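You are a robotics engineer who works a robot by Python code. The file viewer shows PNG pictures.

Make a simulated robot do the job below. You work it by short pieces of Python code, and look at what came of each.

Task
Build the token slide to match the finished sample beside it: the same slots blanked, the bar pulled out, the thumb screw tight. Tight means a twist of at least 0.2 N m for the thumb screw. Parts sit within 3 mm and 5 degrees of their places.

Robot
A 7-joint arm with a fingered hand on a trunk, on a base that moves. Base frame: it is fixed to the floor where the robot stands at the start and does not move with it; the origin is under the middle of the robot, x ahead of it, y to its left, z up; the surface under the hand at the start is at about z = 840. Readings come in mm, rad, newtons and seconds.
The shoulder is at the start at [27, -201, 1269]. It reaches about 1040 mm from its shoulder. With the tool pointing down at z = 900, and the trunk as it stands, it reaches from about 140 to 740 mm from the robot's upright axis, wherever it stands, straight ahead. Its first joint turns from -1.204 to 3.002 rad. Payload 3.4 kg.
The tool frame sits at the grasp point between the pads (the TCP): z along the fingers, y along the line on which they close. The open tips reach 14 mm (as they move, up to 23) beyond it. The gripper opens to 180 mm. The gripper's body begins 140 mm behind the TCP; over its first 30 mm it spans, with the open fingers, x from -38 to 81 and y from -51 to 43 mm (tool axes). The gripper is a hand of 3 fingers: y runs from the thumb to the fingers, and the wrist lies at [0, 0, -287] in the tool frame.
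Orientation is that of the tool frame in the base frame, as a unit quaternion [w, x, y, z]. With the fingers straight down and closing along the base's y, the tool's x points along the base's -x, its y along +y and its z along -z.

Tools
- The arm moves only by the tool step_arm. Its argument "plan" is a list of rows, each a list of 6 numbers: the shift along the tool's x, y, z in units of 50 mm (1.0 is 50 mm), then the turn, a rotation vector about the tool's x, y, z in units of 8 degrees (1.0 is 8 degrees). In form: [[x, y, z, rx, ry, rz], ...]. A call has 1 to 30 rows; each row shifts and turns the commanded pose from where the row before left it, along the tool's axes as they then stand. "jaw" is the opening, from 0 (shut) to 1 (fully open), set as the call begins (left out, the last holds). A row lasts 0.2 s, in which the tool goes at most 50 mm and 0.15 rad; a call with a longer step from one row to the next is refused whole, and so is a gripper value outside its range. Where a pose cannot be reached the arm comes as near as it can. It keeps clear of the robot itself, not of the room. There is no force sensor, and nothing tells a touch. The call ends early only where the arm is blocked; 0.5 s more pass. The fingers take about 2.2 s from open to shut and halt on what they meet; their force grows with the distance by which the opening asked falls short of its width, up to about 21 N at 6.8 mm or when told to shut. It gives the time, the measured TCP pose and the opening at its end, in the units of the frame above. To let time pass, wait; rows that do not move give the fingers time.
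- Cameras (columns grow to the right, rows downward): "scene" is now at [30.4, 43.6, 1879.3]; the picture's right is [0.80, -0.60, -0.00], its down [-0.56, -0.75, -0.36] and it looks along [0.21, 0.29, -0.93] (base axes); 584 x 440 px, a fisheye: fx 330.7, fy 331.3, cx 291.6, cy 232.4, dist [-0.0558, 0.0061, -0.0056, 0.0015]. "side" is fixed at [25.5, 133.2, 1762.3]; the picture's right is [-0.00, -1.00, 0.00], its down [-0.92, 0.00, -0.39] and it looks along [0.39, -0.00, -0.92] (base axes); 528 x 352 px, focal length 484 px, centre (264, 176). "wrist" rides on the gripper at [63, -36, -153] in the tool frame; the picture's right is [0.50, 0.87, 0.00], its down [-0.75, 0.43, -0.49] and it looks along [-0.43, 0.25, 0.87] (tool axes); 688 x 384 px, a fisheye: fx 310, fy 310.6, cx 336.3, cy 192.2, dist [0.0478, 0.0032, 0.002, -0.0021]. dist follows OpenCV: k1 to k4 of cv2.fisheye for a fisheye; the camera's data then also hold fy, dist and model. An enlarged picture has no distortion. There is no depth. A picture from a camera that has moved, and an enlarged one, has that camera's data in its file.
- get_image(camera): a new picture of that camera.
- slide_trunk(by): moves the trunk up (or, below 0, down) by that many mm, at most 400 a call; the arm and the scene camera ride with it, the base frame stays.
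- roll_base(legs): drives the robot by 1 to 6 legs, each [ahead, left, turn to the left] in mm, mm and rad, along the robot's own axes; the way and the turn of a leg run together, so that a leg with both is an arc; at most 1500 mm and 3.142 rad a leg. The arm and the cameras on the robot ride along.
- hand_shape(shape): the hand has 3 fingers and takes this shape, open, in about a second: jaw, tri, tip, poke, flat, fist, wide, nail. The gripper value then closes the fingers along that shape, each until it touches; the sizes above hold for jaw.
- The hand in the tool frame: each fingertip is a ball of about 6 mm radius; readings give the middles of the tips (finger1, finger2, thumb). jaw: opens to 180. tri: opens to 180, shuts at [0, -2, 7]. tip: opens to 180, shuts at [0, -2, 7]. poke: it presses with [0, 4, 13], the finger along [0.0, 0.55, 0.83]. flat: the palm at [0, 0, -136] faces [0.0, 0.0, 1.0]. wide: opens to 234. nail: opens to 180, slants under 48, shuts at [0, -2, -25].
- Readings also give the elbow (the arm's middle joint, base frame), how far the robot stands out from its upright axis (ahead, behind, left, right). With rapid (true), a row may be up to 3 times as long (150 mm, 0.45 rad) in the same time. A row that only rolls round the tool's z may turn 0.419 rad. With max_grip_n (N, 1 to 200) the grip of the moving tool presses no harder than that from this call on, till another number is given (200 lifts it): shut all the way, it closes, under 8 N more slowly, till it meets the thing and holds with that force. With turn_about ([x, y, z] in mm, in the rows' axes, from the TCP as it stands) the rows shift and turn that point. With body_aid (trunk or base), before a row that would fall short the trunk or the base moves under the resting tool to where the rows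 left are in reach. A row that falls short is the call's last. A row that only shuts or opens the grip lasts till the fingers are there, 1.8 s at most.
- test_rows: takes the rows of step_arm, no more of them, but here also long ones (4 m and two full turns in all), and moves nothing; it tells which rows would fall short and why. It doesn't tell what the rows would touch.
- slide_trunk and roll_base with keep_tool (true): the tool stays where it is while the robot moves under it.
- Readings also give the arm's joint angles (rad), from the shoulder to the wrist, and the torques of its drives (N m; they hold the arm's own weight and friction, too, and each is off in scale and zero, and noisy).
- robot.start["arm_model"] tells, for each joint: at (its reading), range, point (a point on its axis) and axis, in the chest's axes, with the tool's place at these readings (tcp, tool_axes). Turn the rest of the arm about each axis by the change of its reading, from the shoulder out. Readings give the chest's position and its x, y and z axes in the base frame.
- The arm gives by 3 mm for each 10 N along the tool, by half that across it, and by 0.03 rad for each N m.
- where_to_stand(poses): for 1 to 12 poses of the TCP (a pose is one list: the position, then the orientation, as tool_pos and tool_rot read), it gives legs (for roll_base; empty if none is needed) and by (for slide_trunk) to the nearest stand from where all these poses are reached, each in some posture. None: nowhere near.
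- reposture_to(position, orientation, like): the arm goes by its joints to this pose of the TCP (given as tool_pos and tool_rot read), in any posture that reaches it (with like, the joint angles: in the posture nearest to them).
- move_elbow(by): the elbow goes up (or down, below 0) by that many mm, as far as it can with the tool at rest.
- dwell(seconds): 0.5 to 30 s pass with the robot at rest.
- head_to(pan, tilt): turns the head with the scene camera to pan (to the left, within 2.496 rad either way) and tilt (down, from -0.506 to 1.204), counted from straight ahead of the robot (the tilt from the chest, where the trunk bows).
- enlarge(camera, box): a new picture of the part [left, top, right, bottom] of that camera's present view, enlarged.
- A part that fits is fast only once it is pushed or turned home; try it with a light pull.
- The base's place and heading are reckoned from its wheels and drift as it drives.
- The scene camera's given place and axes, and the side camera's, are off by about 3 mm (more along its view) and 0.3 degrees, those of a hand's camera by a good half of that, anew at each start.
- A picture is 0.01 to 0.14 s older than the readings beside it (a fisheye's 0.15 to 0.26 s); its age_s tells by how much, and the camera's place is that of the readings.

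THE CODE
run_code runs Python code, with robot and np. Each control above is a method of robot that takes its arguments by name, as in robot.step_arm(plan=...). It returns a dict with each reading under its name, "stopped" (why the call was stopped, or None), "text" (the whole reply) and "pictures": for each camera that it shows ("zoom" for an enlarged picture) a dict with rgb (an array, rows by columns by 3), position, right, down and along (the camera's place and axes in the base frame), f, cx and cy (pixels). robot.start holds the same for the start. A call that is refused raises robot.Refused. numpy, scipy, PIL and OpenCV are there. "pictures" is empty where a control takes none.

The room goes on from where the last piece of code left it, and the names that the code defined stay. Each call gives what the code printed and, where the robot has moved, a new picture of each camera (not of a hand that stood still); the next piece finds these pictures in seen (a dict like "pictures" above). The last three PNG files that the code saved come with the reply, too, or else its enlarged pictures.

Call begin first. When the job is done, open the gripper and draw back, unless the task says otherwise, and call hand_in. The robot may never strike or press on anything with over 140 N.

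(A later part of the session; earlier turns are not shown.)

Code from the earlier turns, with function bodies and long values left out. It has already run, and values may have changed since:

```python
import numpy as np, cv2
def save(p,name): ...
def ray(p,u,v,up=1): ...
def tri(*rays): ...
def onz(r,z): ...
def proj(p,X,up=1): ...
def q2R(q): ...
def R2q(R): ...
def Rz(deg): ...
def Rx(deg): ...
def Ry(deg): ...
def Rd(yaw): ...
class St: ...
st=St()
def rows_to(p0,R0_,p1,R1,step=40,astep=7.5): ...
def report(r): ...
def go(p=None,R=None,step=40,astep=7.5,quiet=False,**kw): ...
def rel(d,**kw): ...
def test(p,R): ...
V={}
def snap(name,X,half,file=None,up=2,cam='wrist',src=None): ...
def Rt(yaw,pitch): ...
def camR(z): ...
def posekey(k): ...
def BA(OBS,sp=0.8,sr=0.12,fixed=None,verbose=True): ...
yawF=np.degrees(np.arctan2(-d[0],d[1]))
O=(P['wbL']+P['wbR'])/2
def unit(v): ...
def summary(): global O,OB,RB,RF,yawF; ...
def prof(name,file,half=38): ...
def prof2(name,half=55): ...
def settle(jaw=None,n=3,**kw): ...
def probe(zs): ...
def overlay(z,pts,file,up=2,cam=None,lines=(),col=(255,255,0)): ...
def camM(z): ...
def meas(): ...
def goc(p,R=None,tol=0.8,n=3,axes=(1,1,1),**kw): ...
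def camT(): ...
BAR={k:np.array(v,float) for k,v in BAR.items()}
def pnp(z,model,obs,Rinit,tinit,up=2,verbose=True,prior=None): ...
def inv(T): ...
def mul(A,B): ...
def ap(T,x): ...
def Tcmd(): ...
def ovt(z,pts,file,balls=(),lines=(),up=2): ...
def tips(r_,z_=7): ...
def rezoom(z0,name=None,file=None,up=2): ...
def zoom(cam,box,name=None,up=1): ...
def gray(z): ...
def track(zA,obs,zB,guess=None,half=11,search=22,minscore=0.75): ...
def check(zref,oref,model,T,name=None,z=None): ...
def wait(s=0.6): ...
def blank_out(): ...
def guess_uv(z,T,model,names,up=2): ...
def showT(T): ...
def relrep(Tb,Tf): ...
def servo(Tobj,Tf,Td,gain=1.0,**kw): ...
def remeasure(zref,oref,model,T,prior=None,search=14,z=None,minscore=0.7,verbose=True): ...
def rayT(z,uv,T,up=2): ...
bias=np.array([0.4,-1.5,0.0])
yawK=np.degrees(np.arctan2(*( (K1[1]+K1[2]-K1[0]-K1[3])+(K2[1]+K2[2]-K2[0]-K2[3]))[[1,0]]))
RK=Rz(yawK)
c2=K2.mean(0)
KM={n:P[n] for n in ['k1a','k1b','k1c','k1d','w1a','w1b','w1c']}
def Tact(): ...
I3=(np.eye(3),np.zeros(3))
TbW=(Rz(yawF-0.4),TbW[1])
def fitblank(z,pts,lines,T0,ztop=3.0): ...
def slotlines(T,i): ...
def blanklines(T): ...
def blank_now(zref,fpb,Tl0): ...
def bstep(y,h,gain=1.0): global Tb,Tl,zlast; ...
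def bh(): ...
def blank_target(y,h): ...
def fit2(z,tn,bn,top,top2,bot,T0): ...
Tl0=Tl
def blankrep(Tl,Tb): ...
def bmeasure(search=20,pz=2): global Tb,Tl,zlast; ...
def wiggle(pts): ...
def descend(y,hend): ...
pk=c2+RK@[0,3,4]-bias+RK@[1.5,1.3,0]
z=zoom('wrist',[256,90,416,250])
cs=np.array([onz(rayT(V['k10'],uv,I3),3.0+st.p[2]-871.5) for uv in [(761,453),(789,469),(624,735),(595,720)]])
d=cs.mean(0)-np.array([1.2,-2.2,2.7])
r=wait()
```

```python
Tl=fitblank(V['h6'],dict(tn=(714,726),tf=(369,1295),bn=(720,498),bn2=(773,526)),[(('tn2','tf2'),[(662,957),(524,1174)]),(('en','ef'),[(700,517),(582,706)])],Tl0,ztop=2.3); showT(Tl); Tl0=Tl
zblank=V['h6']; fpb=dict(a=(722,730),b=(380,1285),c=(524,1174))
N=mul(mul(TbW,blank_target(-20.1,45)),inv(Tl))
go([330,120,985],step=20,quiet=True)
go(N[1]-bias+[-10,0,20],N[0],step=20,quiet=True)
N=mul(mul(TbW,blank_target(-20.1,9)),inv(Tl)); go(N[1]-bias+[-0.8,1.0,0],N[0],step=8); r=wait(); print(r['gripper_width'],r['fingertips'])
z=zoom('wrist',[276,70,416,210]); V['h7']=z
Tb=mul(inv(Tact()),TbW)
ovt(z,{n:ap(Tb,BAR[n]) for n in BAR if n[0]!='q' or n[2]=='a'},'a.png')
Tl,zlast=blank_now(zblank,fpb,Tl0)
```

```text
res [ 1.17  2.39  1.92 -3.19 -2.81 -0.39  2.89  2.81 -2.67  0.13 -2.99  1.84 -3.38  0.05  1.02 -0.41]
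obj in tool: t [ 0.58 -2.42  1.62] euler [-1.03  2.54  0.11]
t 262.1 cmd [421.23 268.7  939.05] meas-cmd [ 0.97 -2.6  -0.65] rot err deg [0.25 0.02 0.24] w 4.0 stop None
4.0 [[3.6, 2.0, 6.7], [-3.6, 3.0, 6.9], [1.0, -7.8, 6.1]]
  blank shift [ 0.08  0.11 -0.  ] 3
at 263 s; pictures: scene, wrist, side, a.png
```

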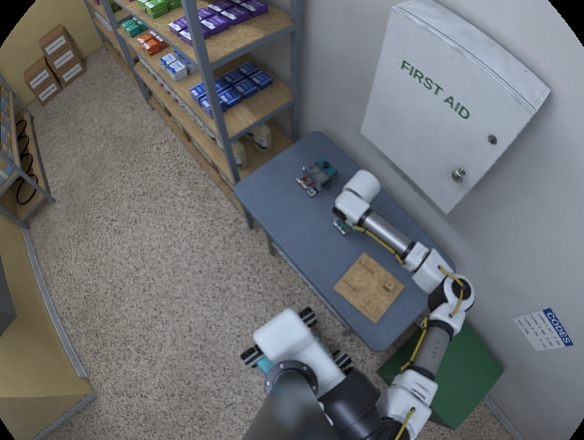

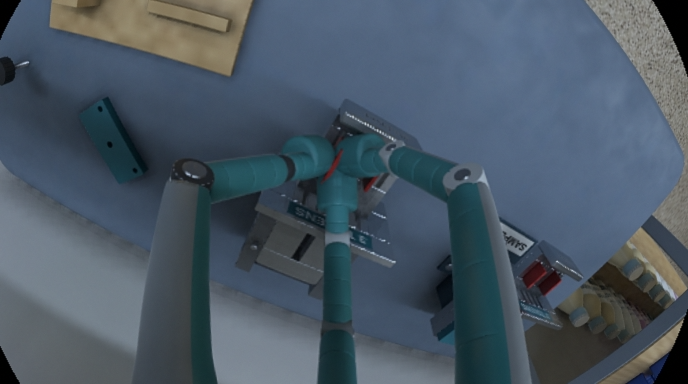

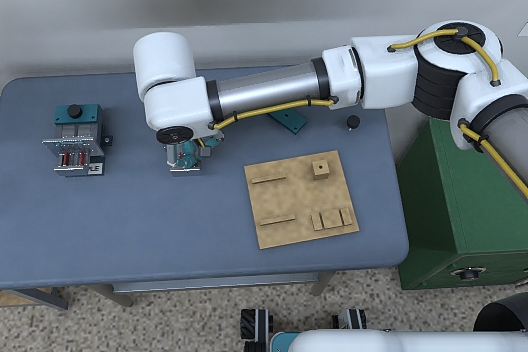

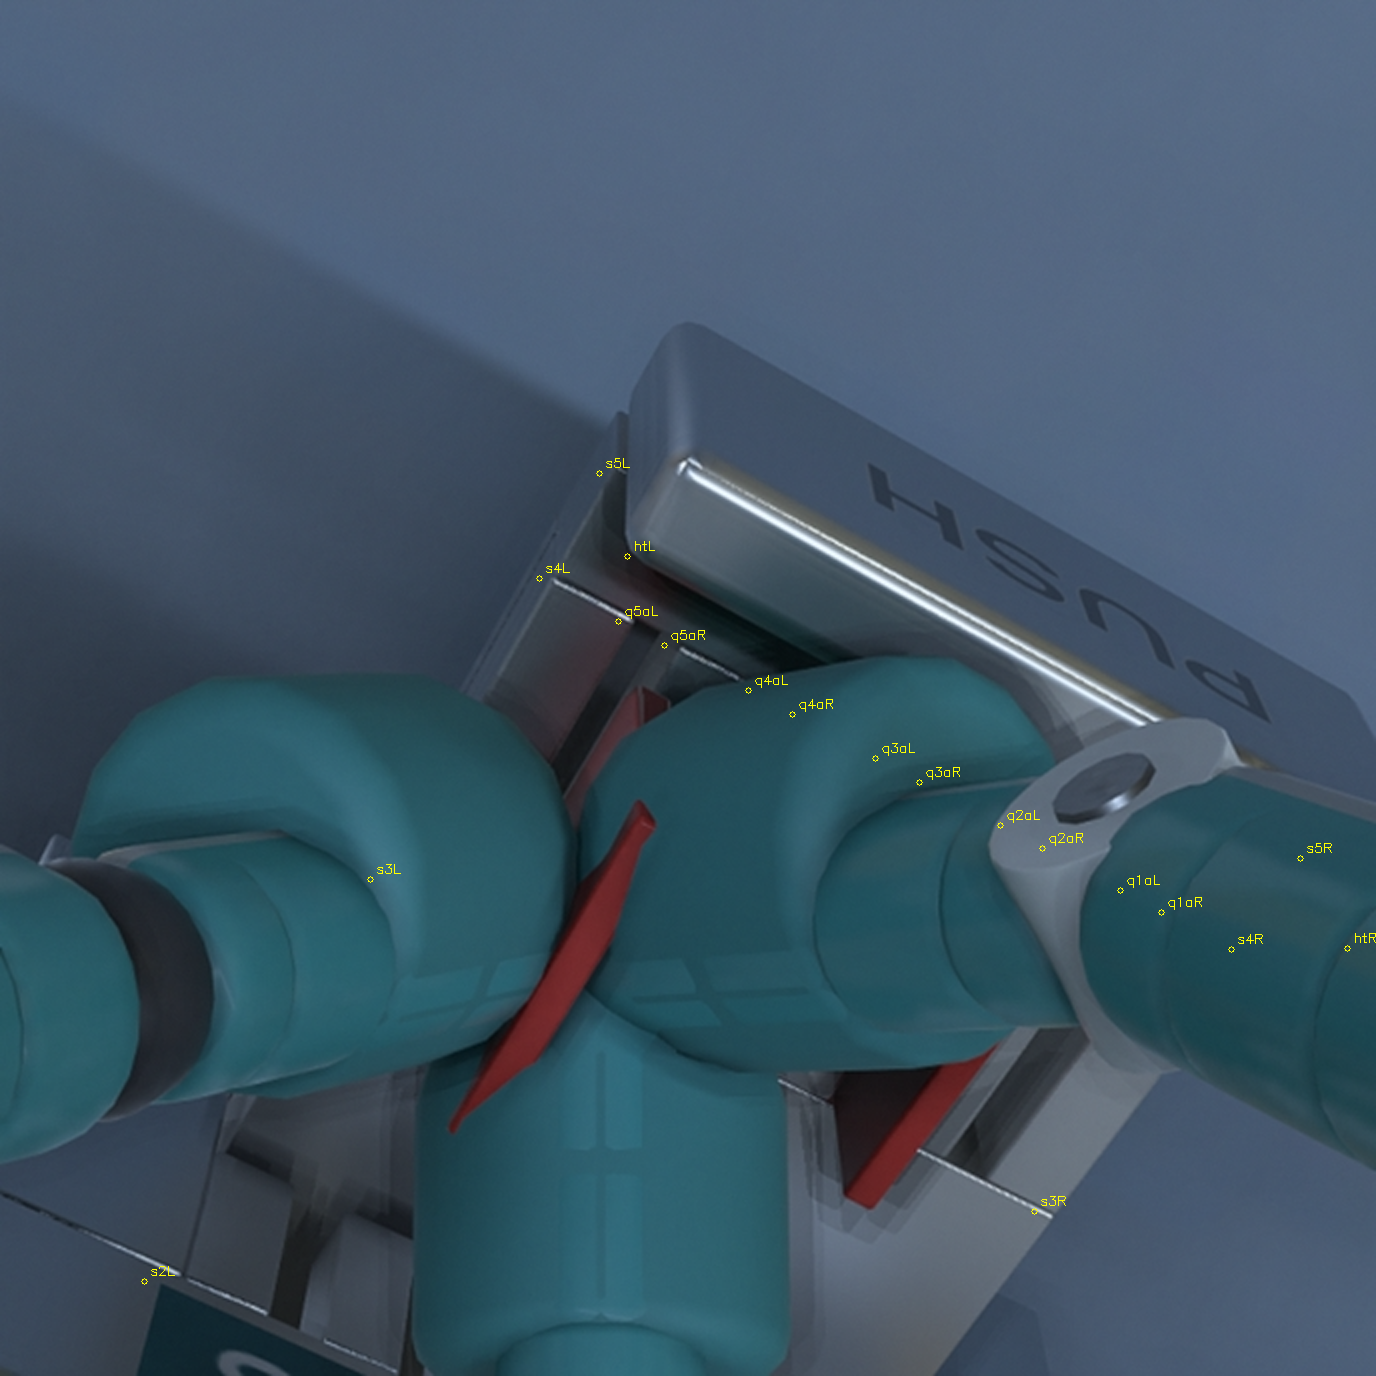

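```python
obar=dict(s4L=(554,580),q5aL=(633,621),q5aR=(680,648),s3R=(1053,1217))
Tb=pnp(V['h7'],BAR,obar,*Tb,prior=[3,3,0.8,.2,.2,.3]); blankrep(Tl,Tb)
for n,uv,zz_ in [('x1',(687,463),17.5),('x2',(872,1209),12.5),('x3',(846,1195),12.5),('x5',(920,1151),0)]:
    BAR[n]=onz(rayT(V['h7'],uv,Tb),zz_); obar[n]=uv; print(n,BAR[n])
for n,uv in [('x6',(870,468)),('x7',(950,515)),('x8',(1020,560)),('x9',(1085,605)),('x10',(1230,690))]:
    o,d=rayT(V['h7'],uv,Tb); BAR[n]=o+d*(-42.2-o[0])/d[0]; obar[n]=uv; print(n,BAR[n])
zbar=V['h7']
Tb=servo(Tl,Tb,blank_target(-20.1,3.0),step=3); wait(0.7); bmeasure(18,0.7)
for i in range(4):
    e=bstep(-20.0,1.5,0.8)
    if np.abs(e[1])<0.25 and abs(e[0])<0.5: break
ovt(zlast,{},'a.png',lines=slotlines(Tb,5))
```

```text
pnp rms 0.76 worst q5aL 1.6 delta [ 0.81  0.72 -1.42 -0.07 -0.03 -0.14]
blank bottom in bar: near [-24.68 -19.65   7.63] far [ -0.68 -19.71   7.62] top mid [-12.67 -19.66  29.12]
x1 [-40.7  -26.91  17.5 ]
x2 [-0.16 11.08 12.5 ]
x3 [-0.25  8.92 12.5 ]
x5 [ 0.03 16.28  0.  ]
x6 [-42.2  -14.3    2.91]
x7 [-42.2   -8.39   3.4 ]
x8 [-42.2   -3.27   4.73]
x9 [-42.2    1.37   6.71]
x10 [-42.2   12.33   7.59]
  tracked 11 kept 11 of 13 pnp rms 0.75 worst x8 1.7 delta [-0.2  -0.25 -0.41 -0.09 -0.01 -0.16]
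  blank shift [ 0.07  0.12 -0.  ] 3
blank bottom in bar: near [-24.92 -19.84   2.6 ] far [ -0.92 -19.91   2.6 ] top mid [-12.92 -19.84  24.1 ]
  tracked 11 kept 11 of 13 pnp rms 0.73 worst q5aL 2.1 delta [ 0.   -0.33  0.32 -0.02  0.   -0.  ]
  blank shift [ 0.11  0.11 -0.  ] 3
blank bottom in bar: near [-24.78 -19.62   1.82] far [ -0.78 -19.69   1.82] top mid [-12.78 -19.62  23.32]
  tracked 11 kept 11 of 13 pnp rms 0.77 worst q5aL 1.9 delta [-0.42  0.33  0.42 -0.03  0.03 -0.02]
  blank shift [ 0.11  0.11 -0.  ] 3
blank bottom in bar: near [-25.16 -20.21   1.91] far [ -1.16 -20.29   1.92] top mid [-13.17 -20.21  23.42]
  tracked 12 kept 12 of 13 pnp rms 0.94 worst q5aL 2.2 delta [ 0.22 -0.04 -0.32 -0.01  0.04  0.01]
  blank shift [ 0.11  0.11 -0.  ] 3
blank bottom in bar: near [-24.55 -19.98   1.18] far [ -0.55 -20.05   1.21] top mid [-12.57 -19.96  22.7 ]
at 268 s; pictures: scene, wrist, side, a.png
```

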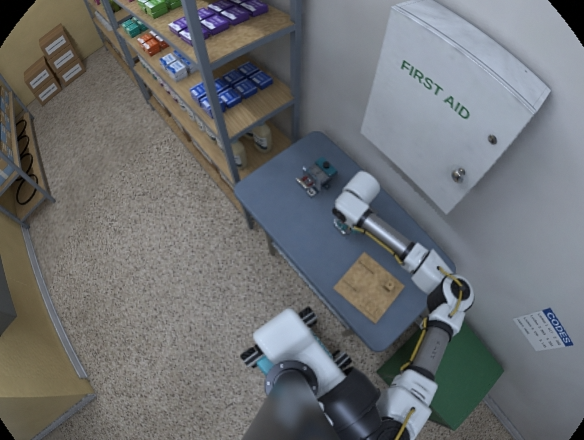

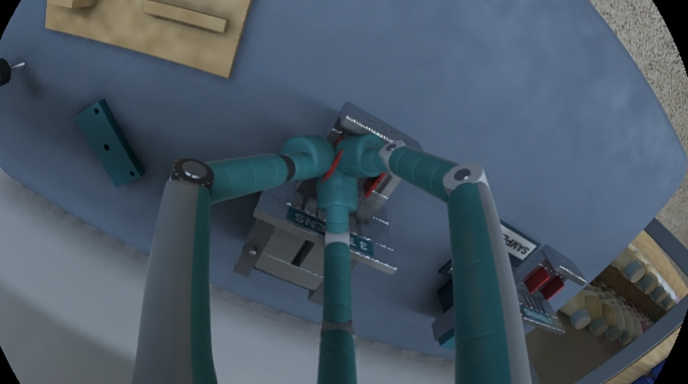

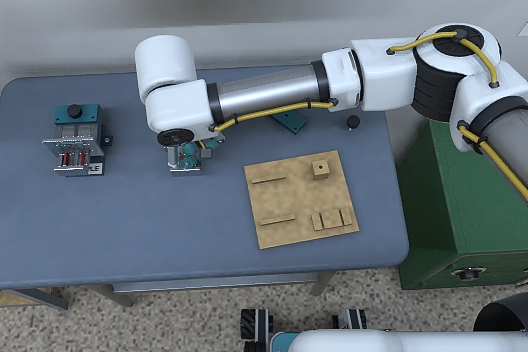

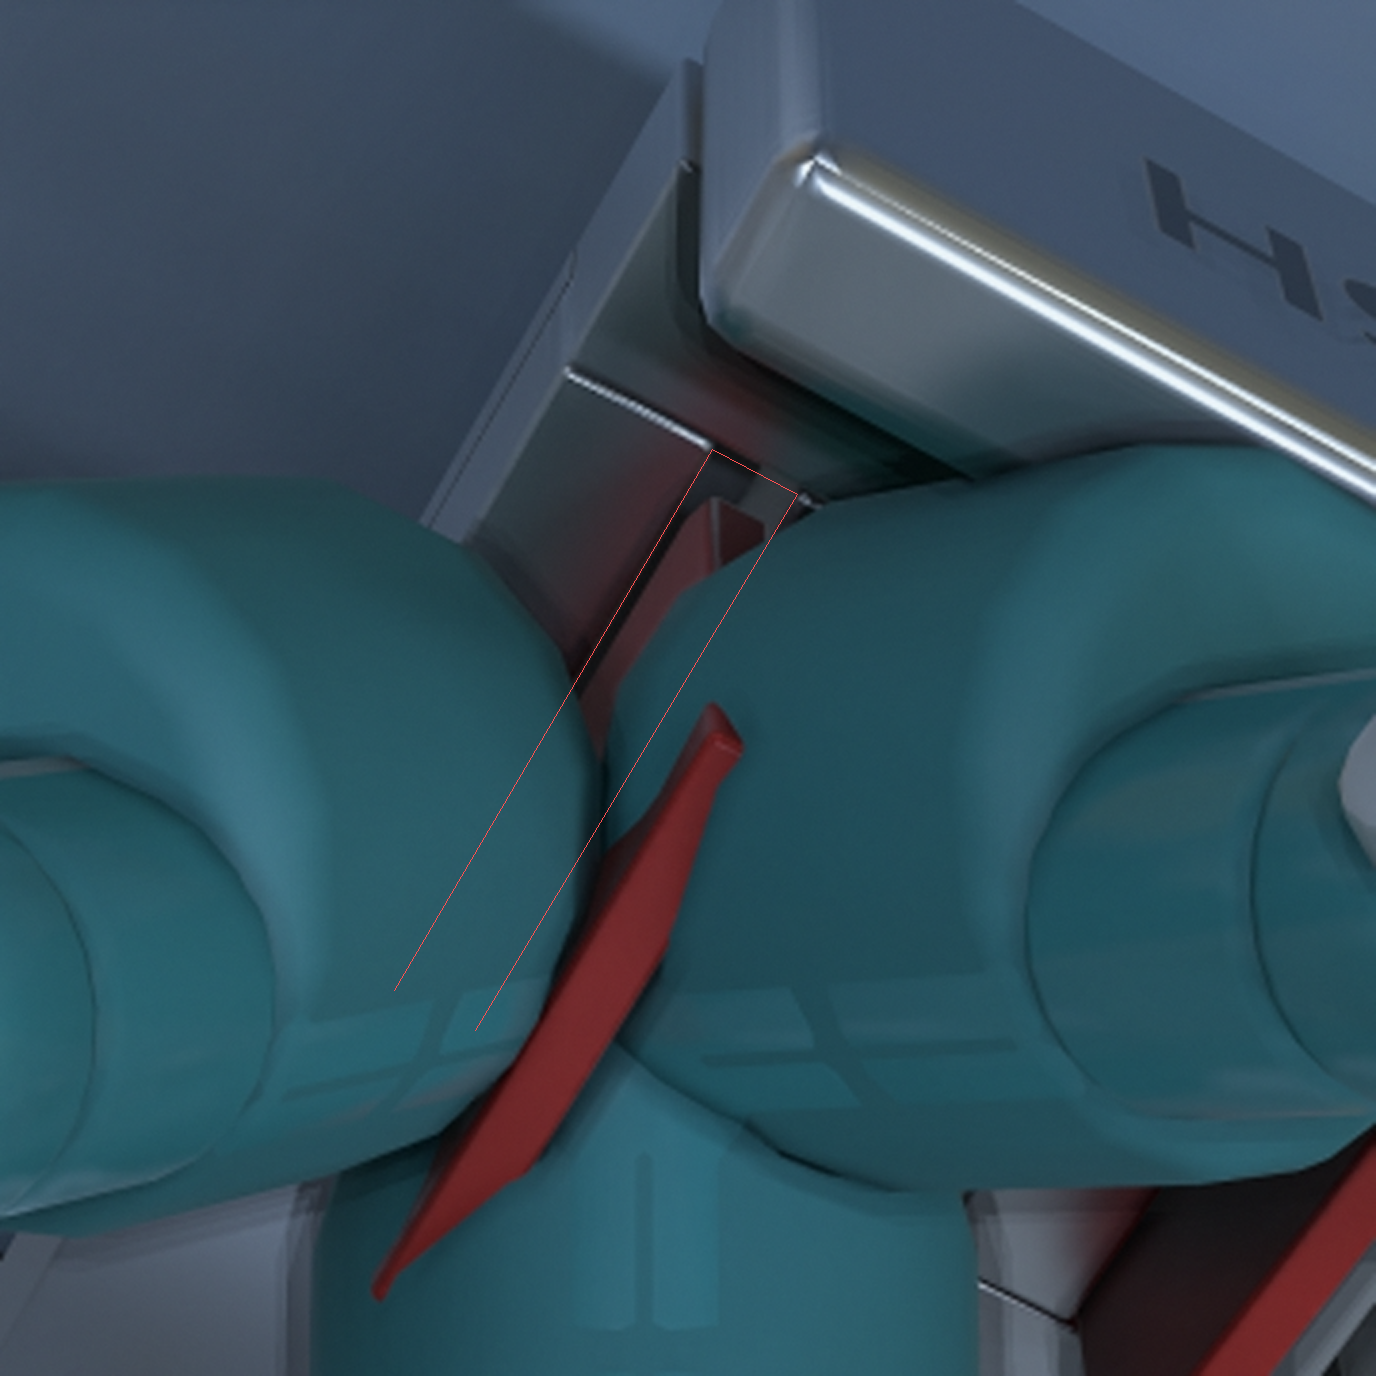

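```python
xs=-12.9
e=bstep(-19.75,0.8,0.8)
ok=descend(-19.8,-7.6); print(ok)
ovt(zlast,{},'a.png',lines=slotlines(Tb,5))
```

```text
tracked 12 kept 12 of 13 pnp rms 0.94 worst q5aL 1.7 delta [0.31 0.21 0.23 0.01 0.1  0.02]
  blank shift [ 0.11  0.11 -0.  ] 3
blank bottom in bar: near [-24.51 -19.98   1.04] far [ -0.51 -20.04   1.11] top mid [-12.58 -19.96  22.57]
  tracked 12 kept 12 of 13 pnp rms 0.94 worst x8 3.1 delta [ 0.26 -0.1   0.13 -0.01 -0.01 -0.03]
  blank shift [ 0.08  0.12 -0.  ] 3
blank bottom in bar: near [-24.34 -19.79  -0.8 ] far [ -0.34 -19.87  -0.73] top mid [-12.4  -19.78  20.73]
   step -2.0 got -1.84
  tracked 12 kept 12 of 13 pnp rms 1.11 worst x5 3.9 delta [-0.28  0.45  0.34 -0.04 -0.09 -0.03]
  blank shift [ 0.07  0.1  -0.  ] 3
blank bottom in bar: near [-24.83 -20.25  -2.44] far [ -0.83 -20.34  -2.41] top mid [-12.86 -20.23  19.07]
   step -2.0 got -1.66
  tracked 11 kept 10 of 13 pnp rms 1.14 worst x5 3.6 delta [-0.47 -0.51  0.23 -0.03 -0.06  0.03]
  blank shift [0.05 0.14 0.  ] 3
blank bottom in bar: near [-25.26 -19.5   -4.22] far [ -1.26 -19.58  -4.21] top mid [-13.26 -19.46  17.29]
   step -2.0 got -1.79
  tracked 11 kept 9 of 13 pnp rms 0.93 worst q5aL 2.3 delta [ 0.14 -0.46 -0.32  0.09  0.02  0.02]
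  blank shift [ 0.06  0.12 -0.  ] 3
blank bottom in bar: near [-24.9  -19.15  -6.56] far [ -0.9  -19.22  -6.55] top mid [-12.91 -19.15  14.95]
   step -2.0 got -2.34
  tracked 11 kept 10 of 13 pnp rms 1.55 worst x5 4.3 delta [ 0.07  0.16  0.24 -0.01 -0.36 -0.04]
  blank shift [ 0.06  0.12 -0.  ] 3
blank bottom in bar: near [-24.9  -19.54  -7.34] far [ -0.91 -19.63  -7.48] top mid [-12.78 -19.54  14.09]
   step -1.05 got -0.86
True
at 275 s; pictures: scene, wrist, side, a.png
```

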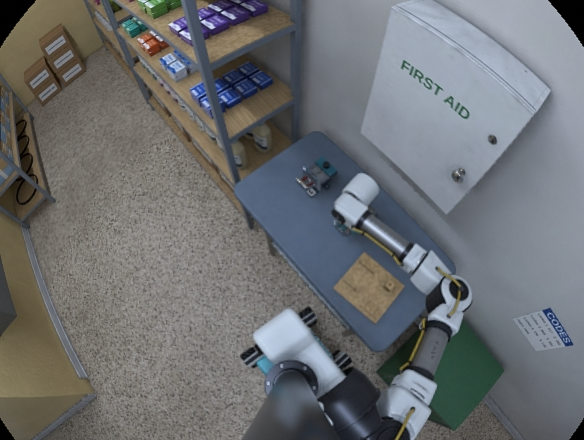

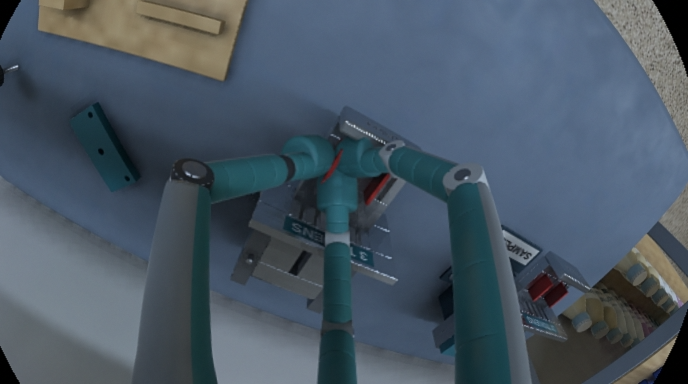

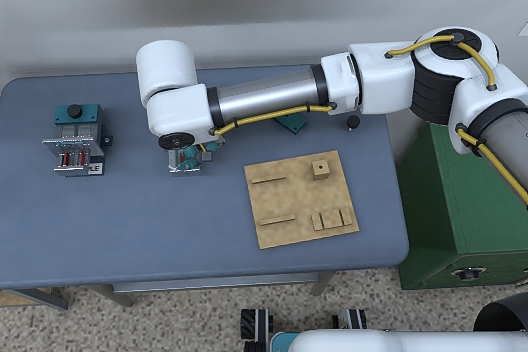

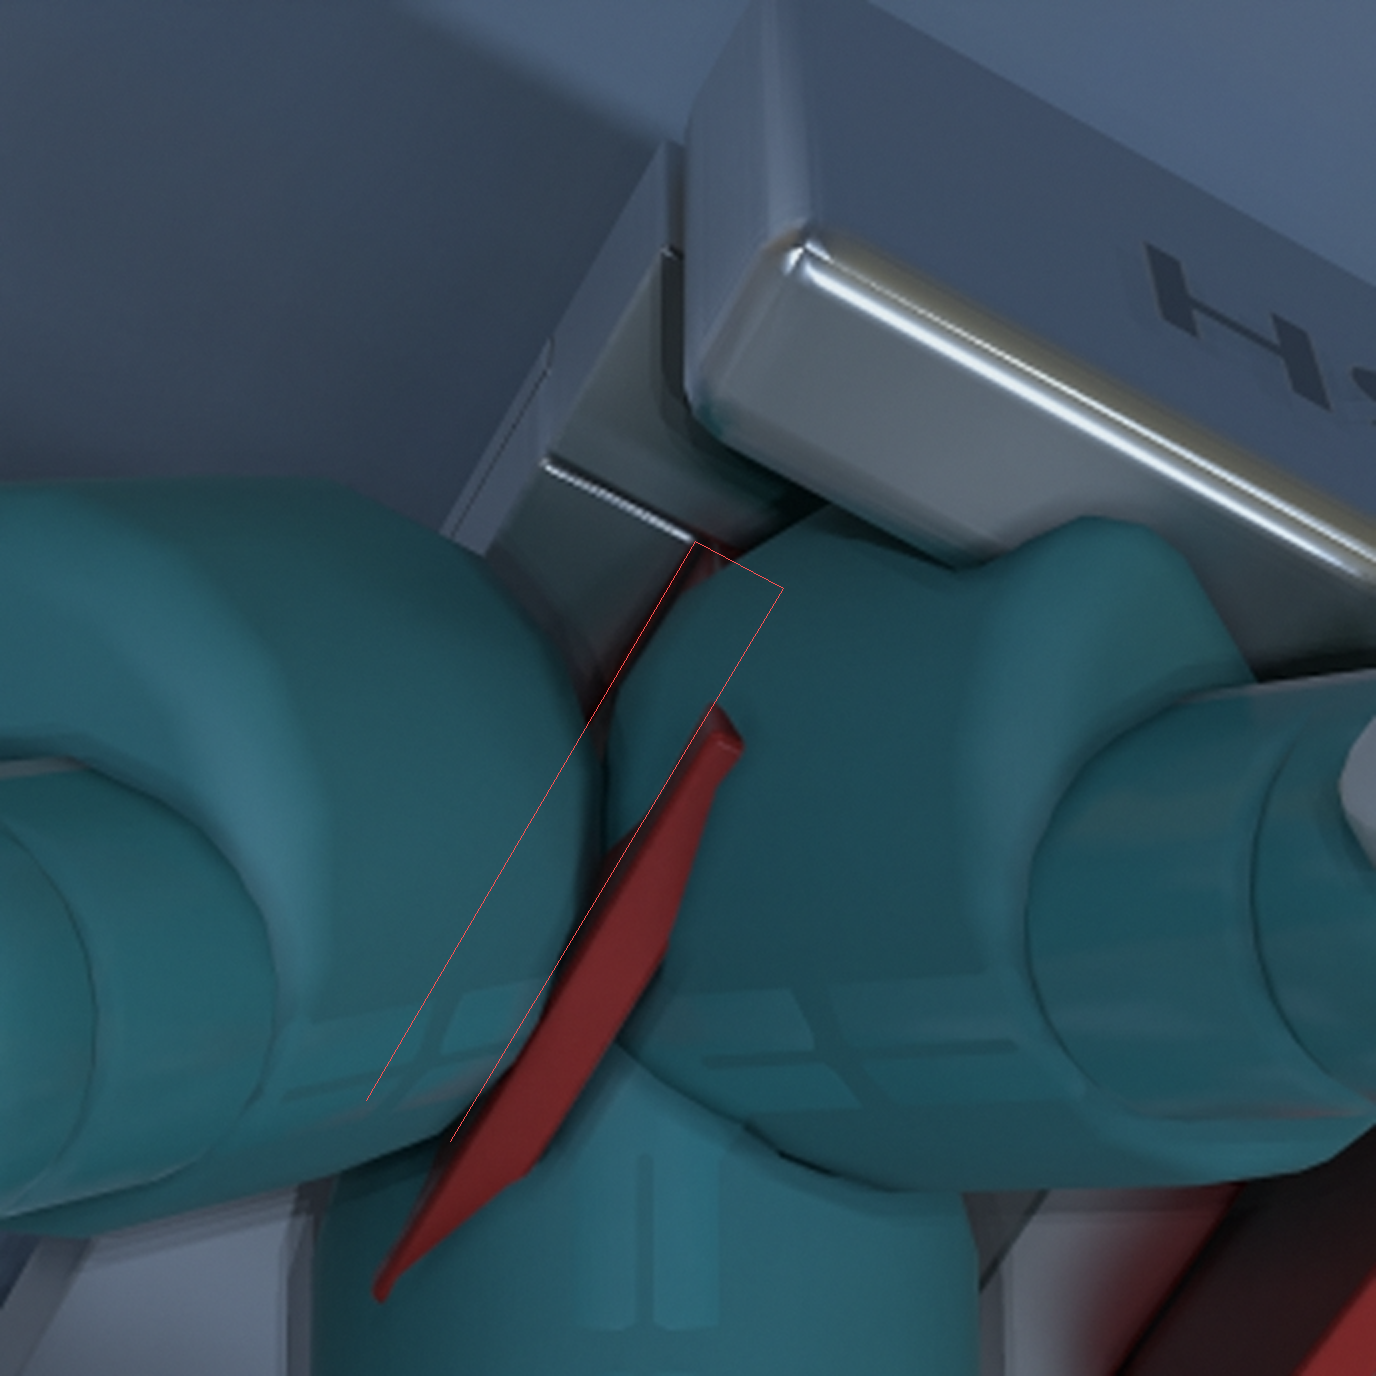

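```python
r=go(st.p+RF@[0.4,0.0,0.5],jaw=0.07,quiet=True); r=settle(None,4); r=wait(); print(r['gripper_width'],r['fingertips'])
go(st.p+[0,0,8],step=2,quiet=True); go(st.p+[0,0,45],step=10,quiet=True); settle(0.5,4)
go(O+RF@[-25,0,75]-bias,Rt(-30+yawF,0),step=15,astep=5); wait()
z=snap('m1',O+RF@[5,0,15],105,'a.png')
```

```text
9.4 [[7.8, 5.1, 6.8], [-7.0, 4.9, 6.8], [-0.3, -10.5, 6.0]]
t 283.5 cmd [432.87 285.42 970.12] meas-cmd [-0.17 -0.62  0.28] rot err deg [-0.14 -0.09  0.05] w 89.6 stop None
at 284 s; pictures: scene, wrist, side, a.png
```

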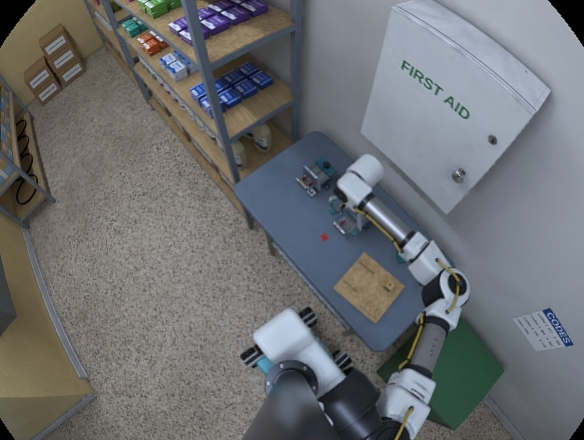

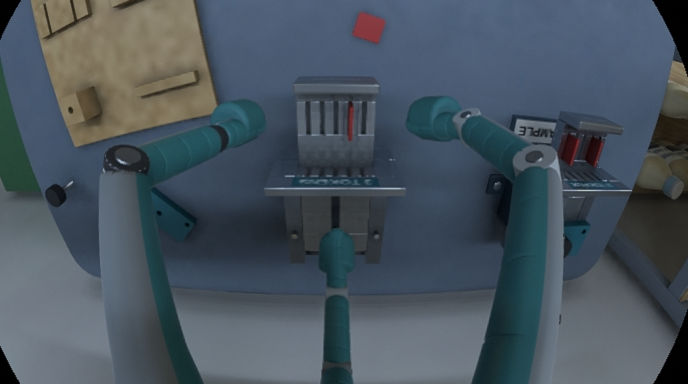

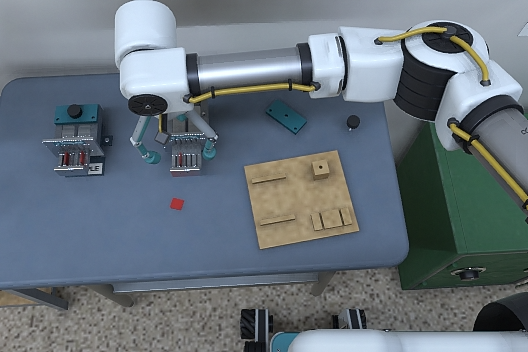

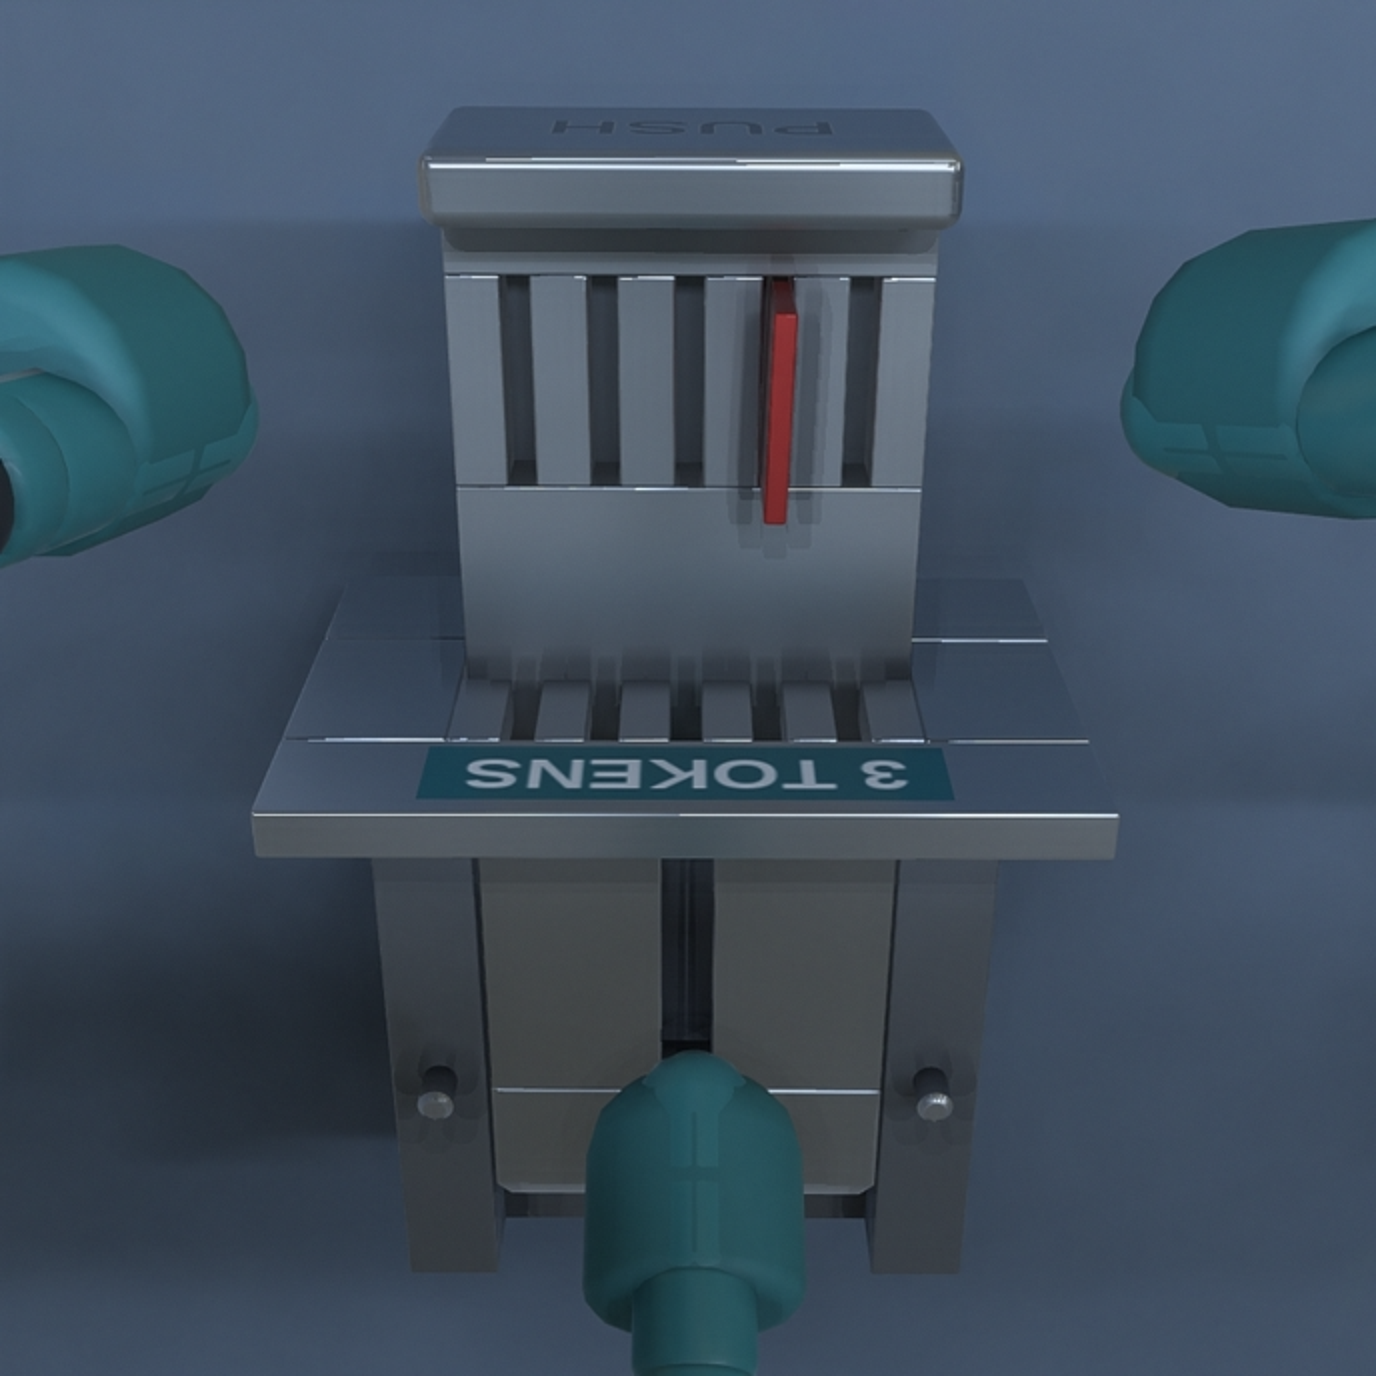

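```python
S=robot.get_image(camera='side')['pictures']['side']; pb=onz(ray(S,177,204),841); print(pb)
go([400,300,1000],step=20,quiet=True)
go([pb[0],pb[1]-10,930],Rd(-30),step=20,jaw=0.6); wait()
z=snap('n1',pb,40,'a.png')
z=snap('n1s',[423,18,860],22,'b.png',cam='side')
```

```text
[354.81 308.57 841.  ]
t 286.6 cmd [354.81 298.57 930.  ] meas-cmd [-0.71 -1.17  1.  ] rot err deg [-0.14 -0.08  0.09] w 107.8 stop None
at 287 s; pictures: scene, wrist, side, a.png, b.png
```

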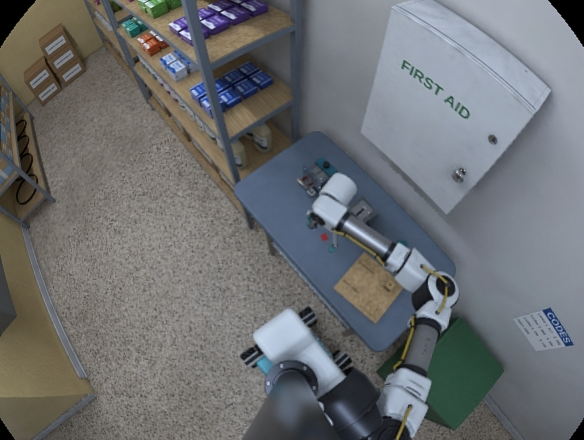

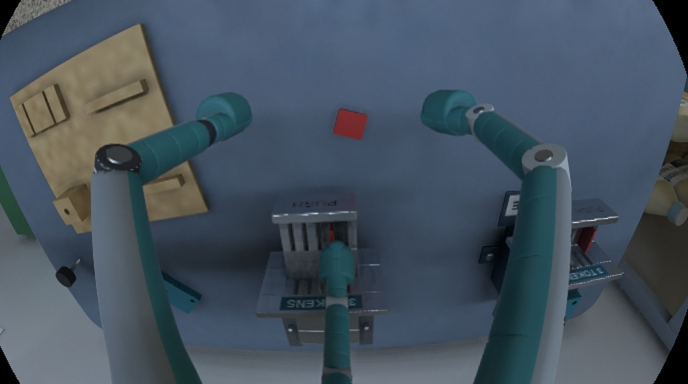

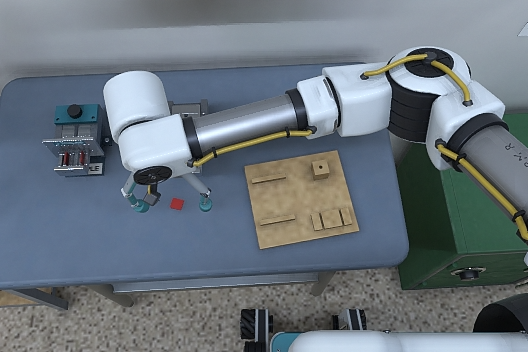

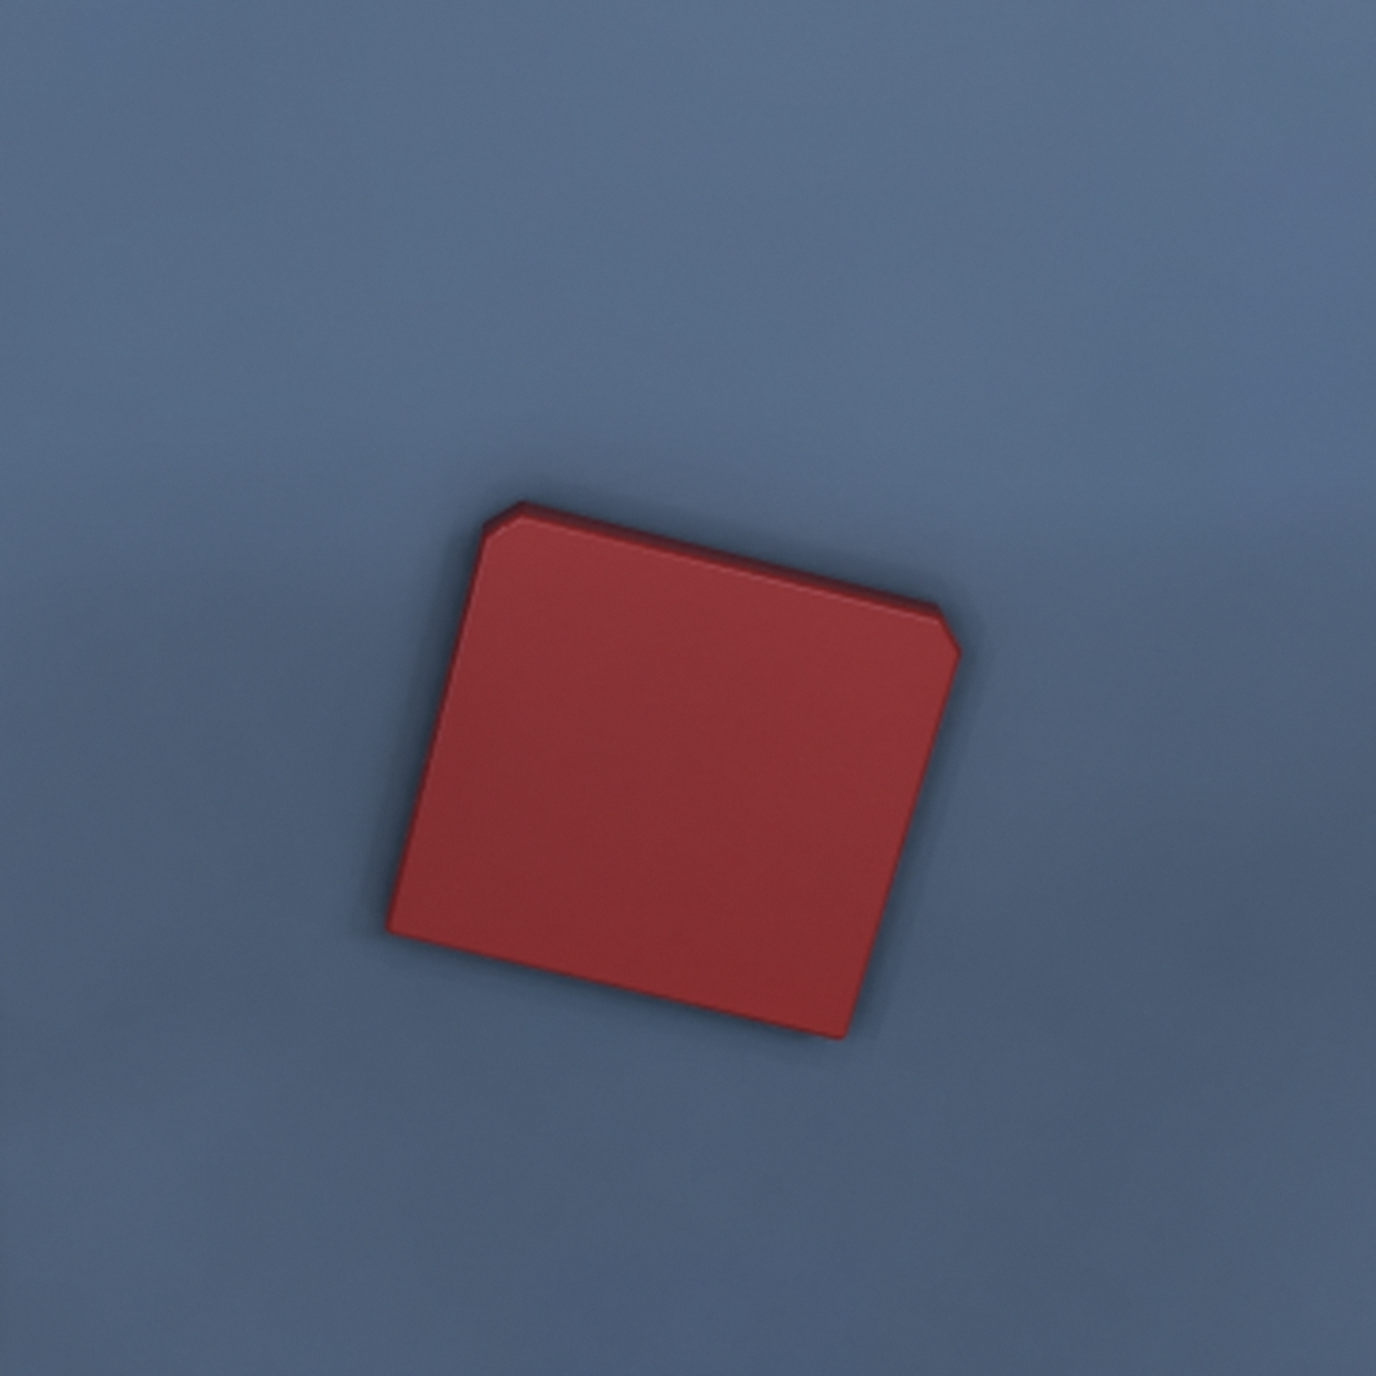

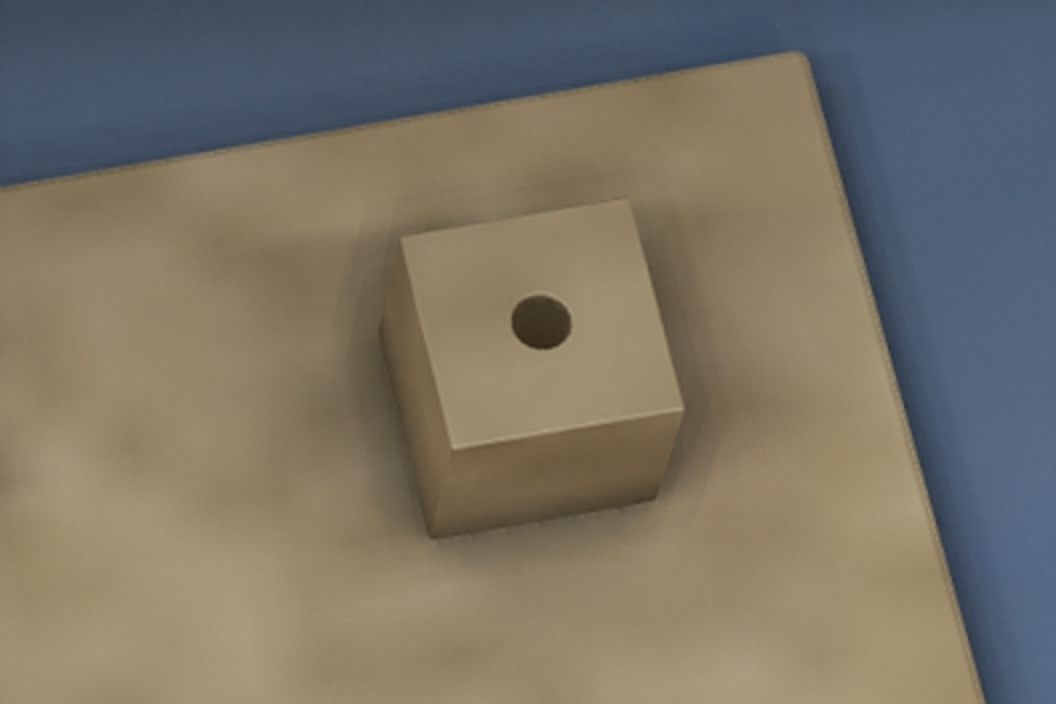

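```python
Tw=inv(Tact())
cs=np.array([onz(rayT(V['n1'],uv,Tw),841.2) for uv in [(386,931),(845,1041),(962,655),(938,619),(522,516),(485,540)]]); print(cs)
topmid=(cs[0]+cs[1])/2; botmid=(cs[3]+cs[4])/2; print('len',np.linalg.norm(cs[0]-cs[1]),'height',np.linalg.norm(topmid-botmid))
cflat=(topmid+botmid)/2; e=cs[1]-cs[0]+cs[3]-cs[4]; ang=np.degrees(np.arctan2(-e[0],e[1])); print(cflat,'up direction',ang)
yawN=ang-90
go([310,255,900],Rd(yawN),step=20,astep=6,quiet=True)
st.last=robot.hand_shape(shape='nail')
r=settle(0.23,10,max_grip_n=5); print(r['gripper_width'],r['fingertips'],r['joint angles'])
go([310,255,845],step=12)
def probe(zs,lim=1.9):
    out=[]
    for z in zs:
        r=go([st.p[0],st.p[1],z],quiet=True); r=wait(0.5)
        d=np.array(r['tool_pos'])-st.p
        print(z,d,np.array(r['fingertips'])[:,2],np.array(r['joint torques'])[:5],r['gripper_width'])
        if d[2]>lim: break
probe(np.arange(838,815,-1.5))
snap('t1',st.p+st.R@[-23,13,-22],30,'a.png',up=2)
```

```text
[[363.01 294.66 841.2 ]
 [368.83 317.92 841.2 ]
 [349.07 322.86 841.2 ]
 [347.3  321.61 841.2 ]
 [342.29 301.33 841.2 ]
 [343.44 299.55 841.2 ]]
len 23.982925105355985 height 21.753020193382923
[355.36 308.88 841.2 ] up direction -13.981521665979947
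40.6 [[22.7, 13.2, -24.9], [-22.7, 13.0, -24.5], [-0.2, -26.6, -24.0]] [0.983, -0.148, -1.639, 1.763, 1.002, -1.702, 2.133]
t 296.7 cmd [310. 255. 845.] meas-cmd [-0.1 -0.9 -0.6] rot err deg [-0.07  0.09  0.17] w 40.6 stop None
838.0 [ 0.  -1.7  0.4] [-24.9 -24.5 -24. ] [18.44 -6.42  8.06  4.21 -1.03] 40.6
836.5 [-0.8 -2.7  0. ] [-24.9 -24.5 -24. ] [17.67 -6.85  8.06  4.04 -1.01] 40.6
835.0 [-0.1 -3.3 -0.3] [-24.9 -24.5 -24. ] [18.27 -7.42  7.97  4.29 -0.91] 40.6
833.5 [ 0.3 -2.3 -0.3] [-24.9 -24.5 -24. ] [18.79 -6.7   8.32  3.53 -0.91] 40.6
832.0 [ 0.6 -1.9  0.4] [-24.9 -24.5 -24. ] [18.34 -6.95  7.68  4.39 -1.06] 40.6
830.5 [ 1.1 -2.2 -0.4] [-24.9 -24.5 -24. ] [18.35 -7.54  7.64  4.55 -0.89] 40.6
829.0 [ 0.9 -1.7  0.4] [-24.9 -24.5 -24. ] [17.89 -7.72  7.47  3.87 -1.09] 40.6
827.5 [-0.7 -2.2  1.3] [-24.9 -24.5 -24. ] [17.92 -7.02  7.38  4.4  -1.01] 40.6
826.0 [ 0.8 -2.6  1.2] [-24.9 -24.5 -24. ] [18.59 -6.92  7.48  4.07 -0.89] 40.6
824.5 [-0.9 -1.9  0.5] [-24.9 -24.5 -24. ] [18.92 -6.89  6.76  3.99 -1.  ] 40.6
823.0 [-0.7 -0.7 -0.4] [-24.9 -24.5 -25.3] [18.36 -6.52  7.61  4.18 -1.  ] 40.6
821.5 [-0.9 -2.   1.7] [-24.9 -24.5 -25.3] [17.87 -6.1   6.74  3.55 -0.94] 41.7
820.0 [-1.2 -1.8  3.1] [-24.9 -24.2 -25.3] [17.17 -4.76  5.81  1.71 -1.08] 41.6
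at 310 s; pictures: scene, wrist, side, a.png
```

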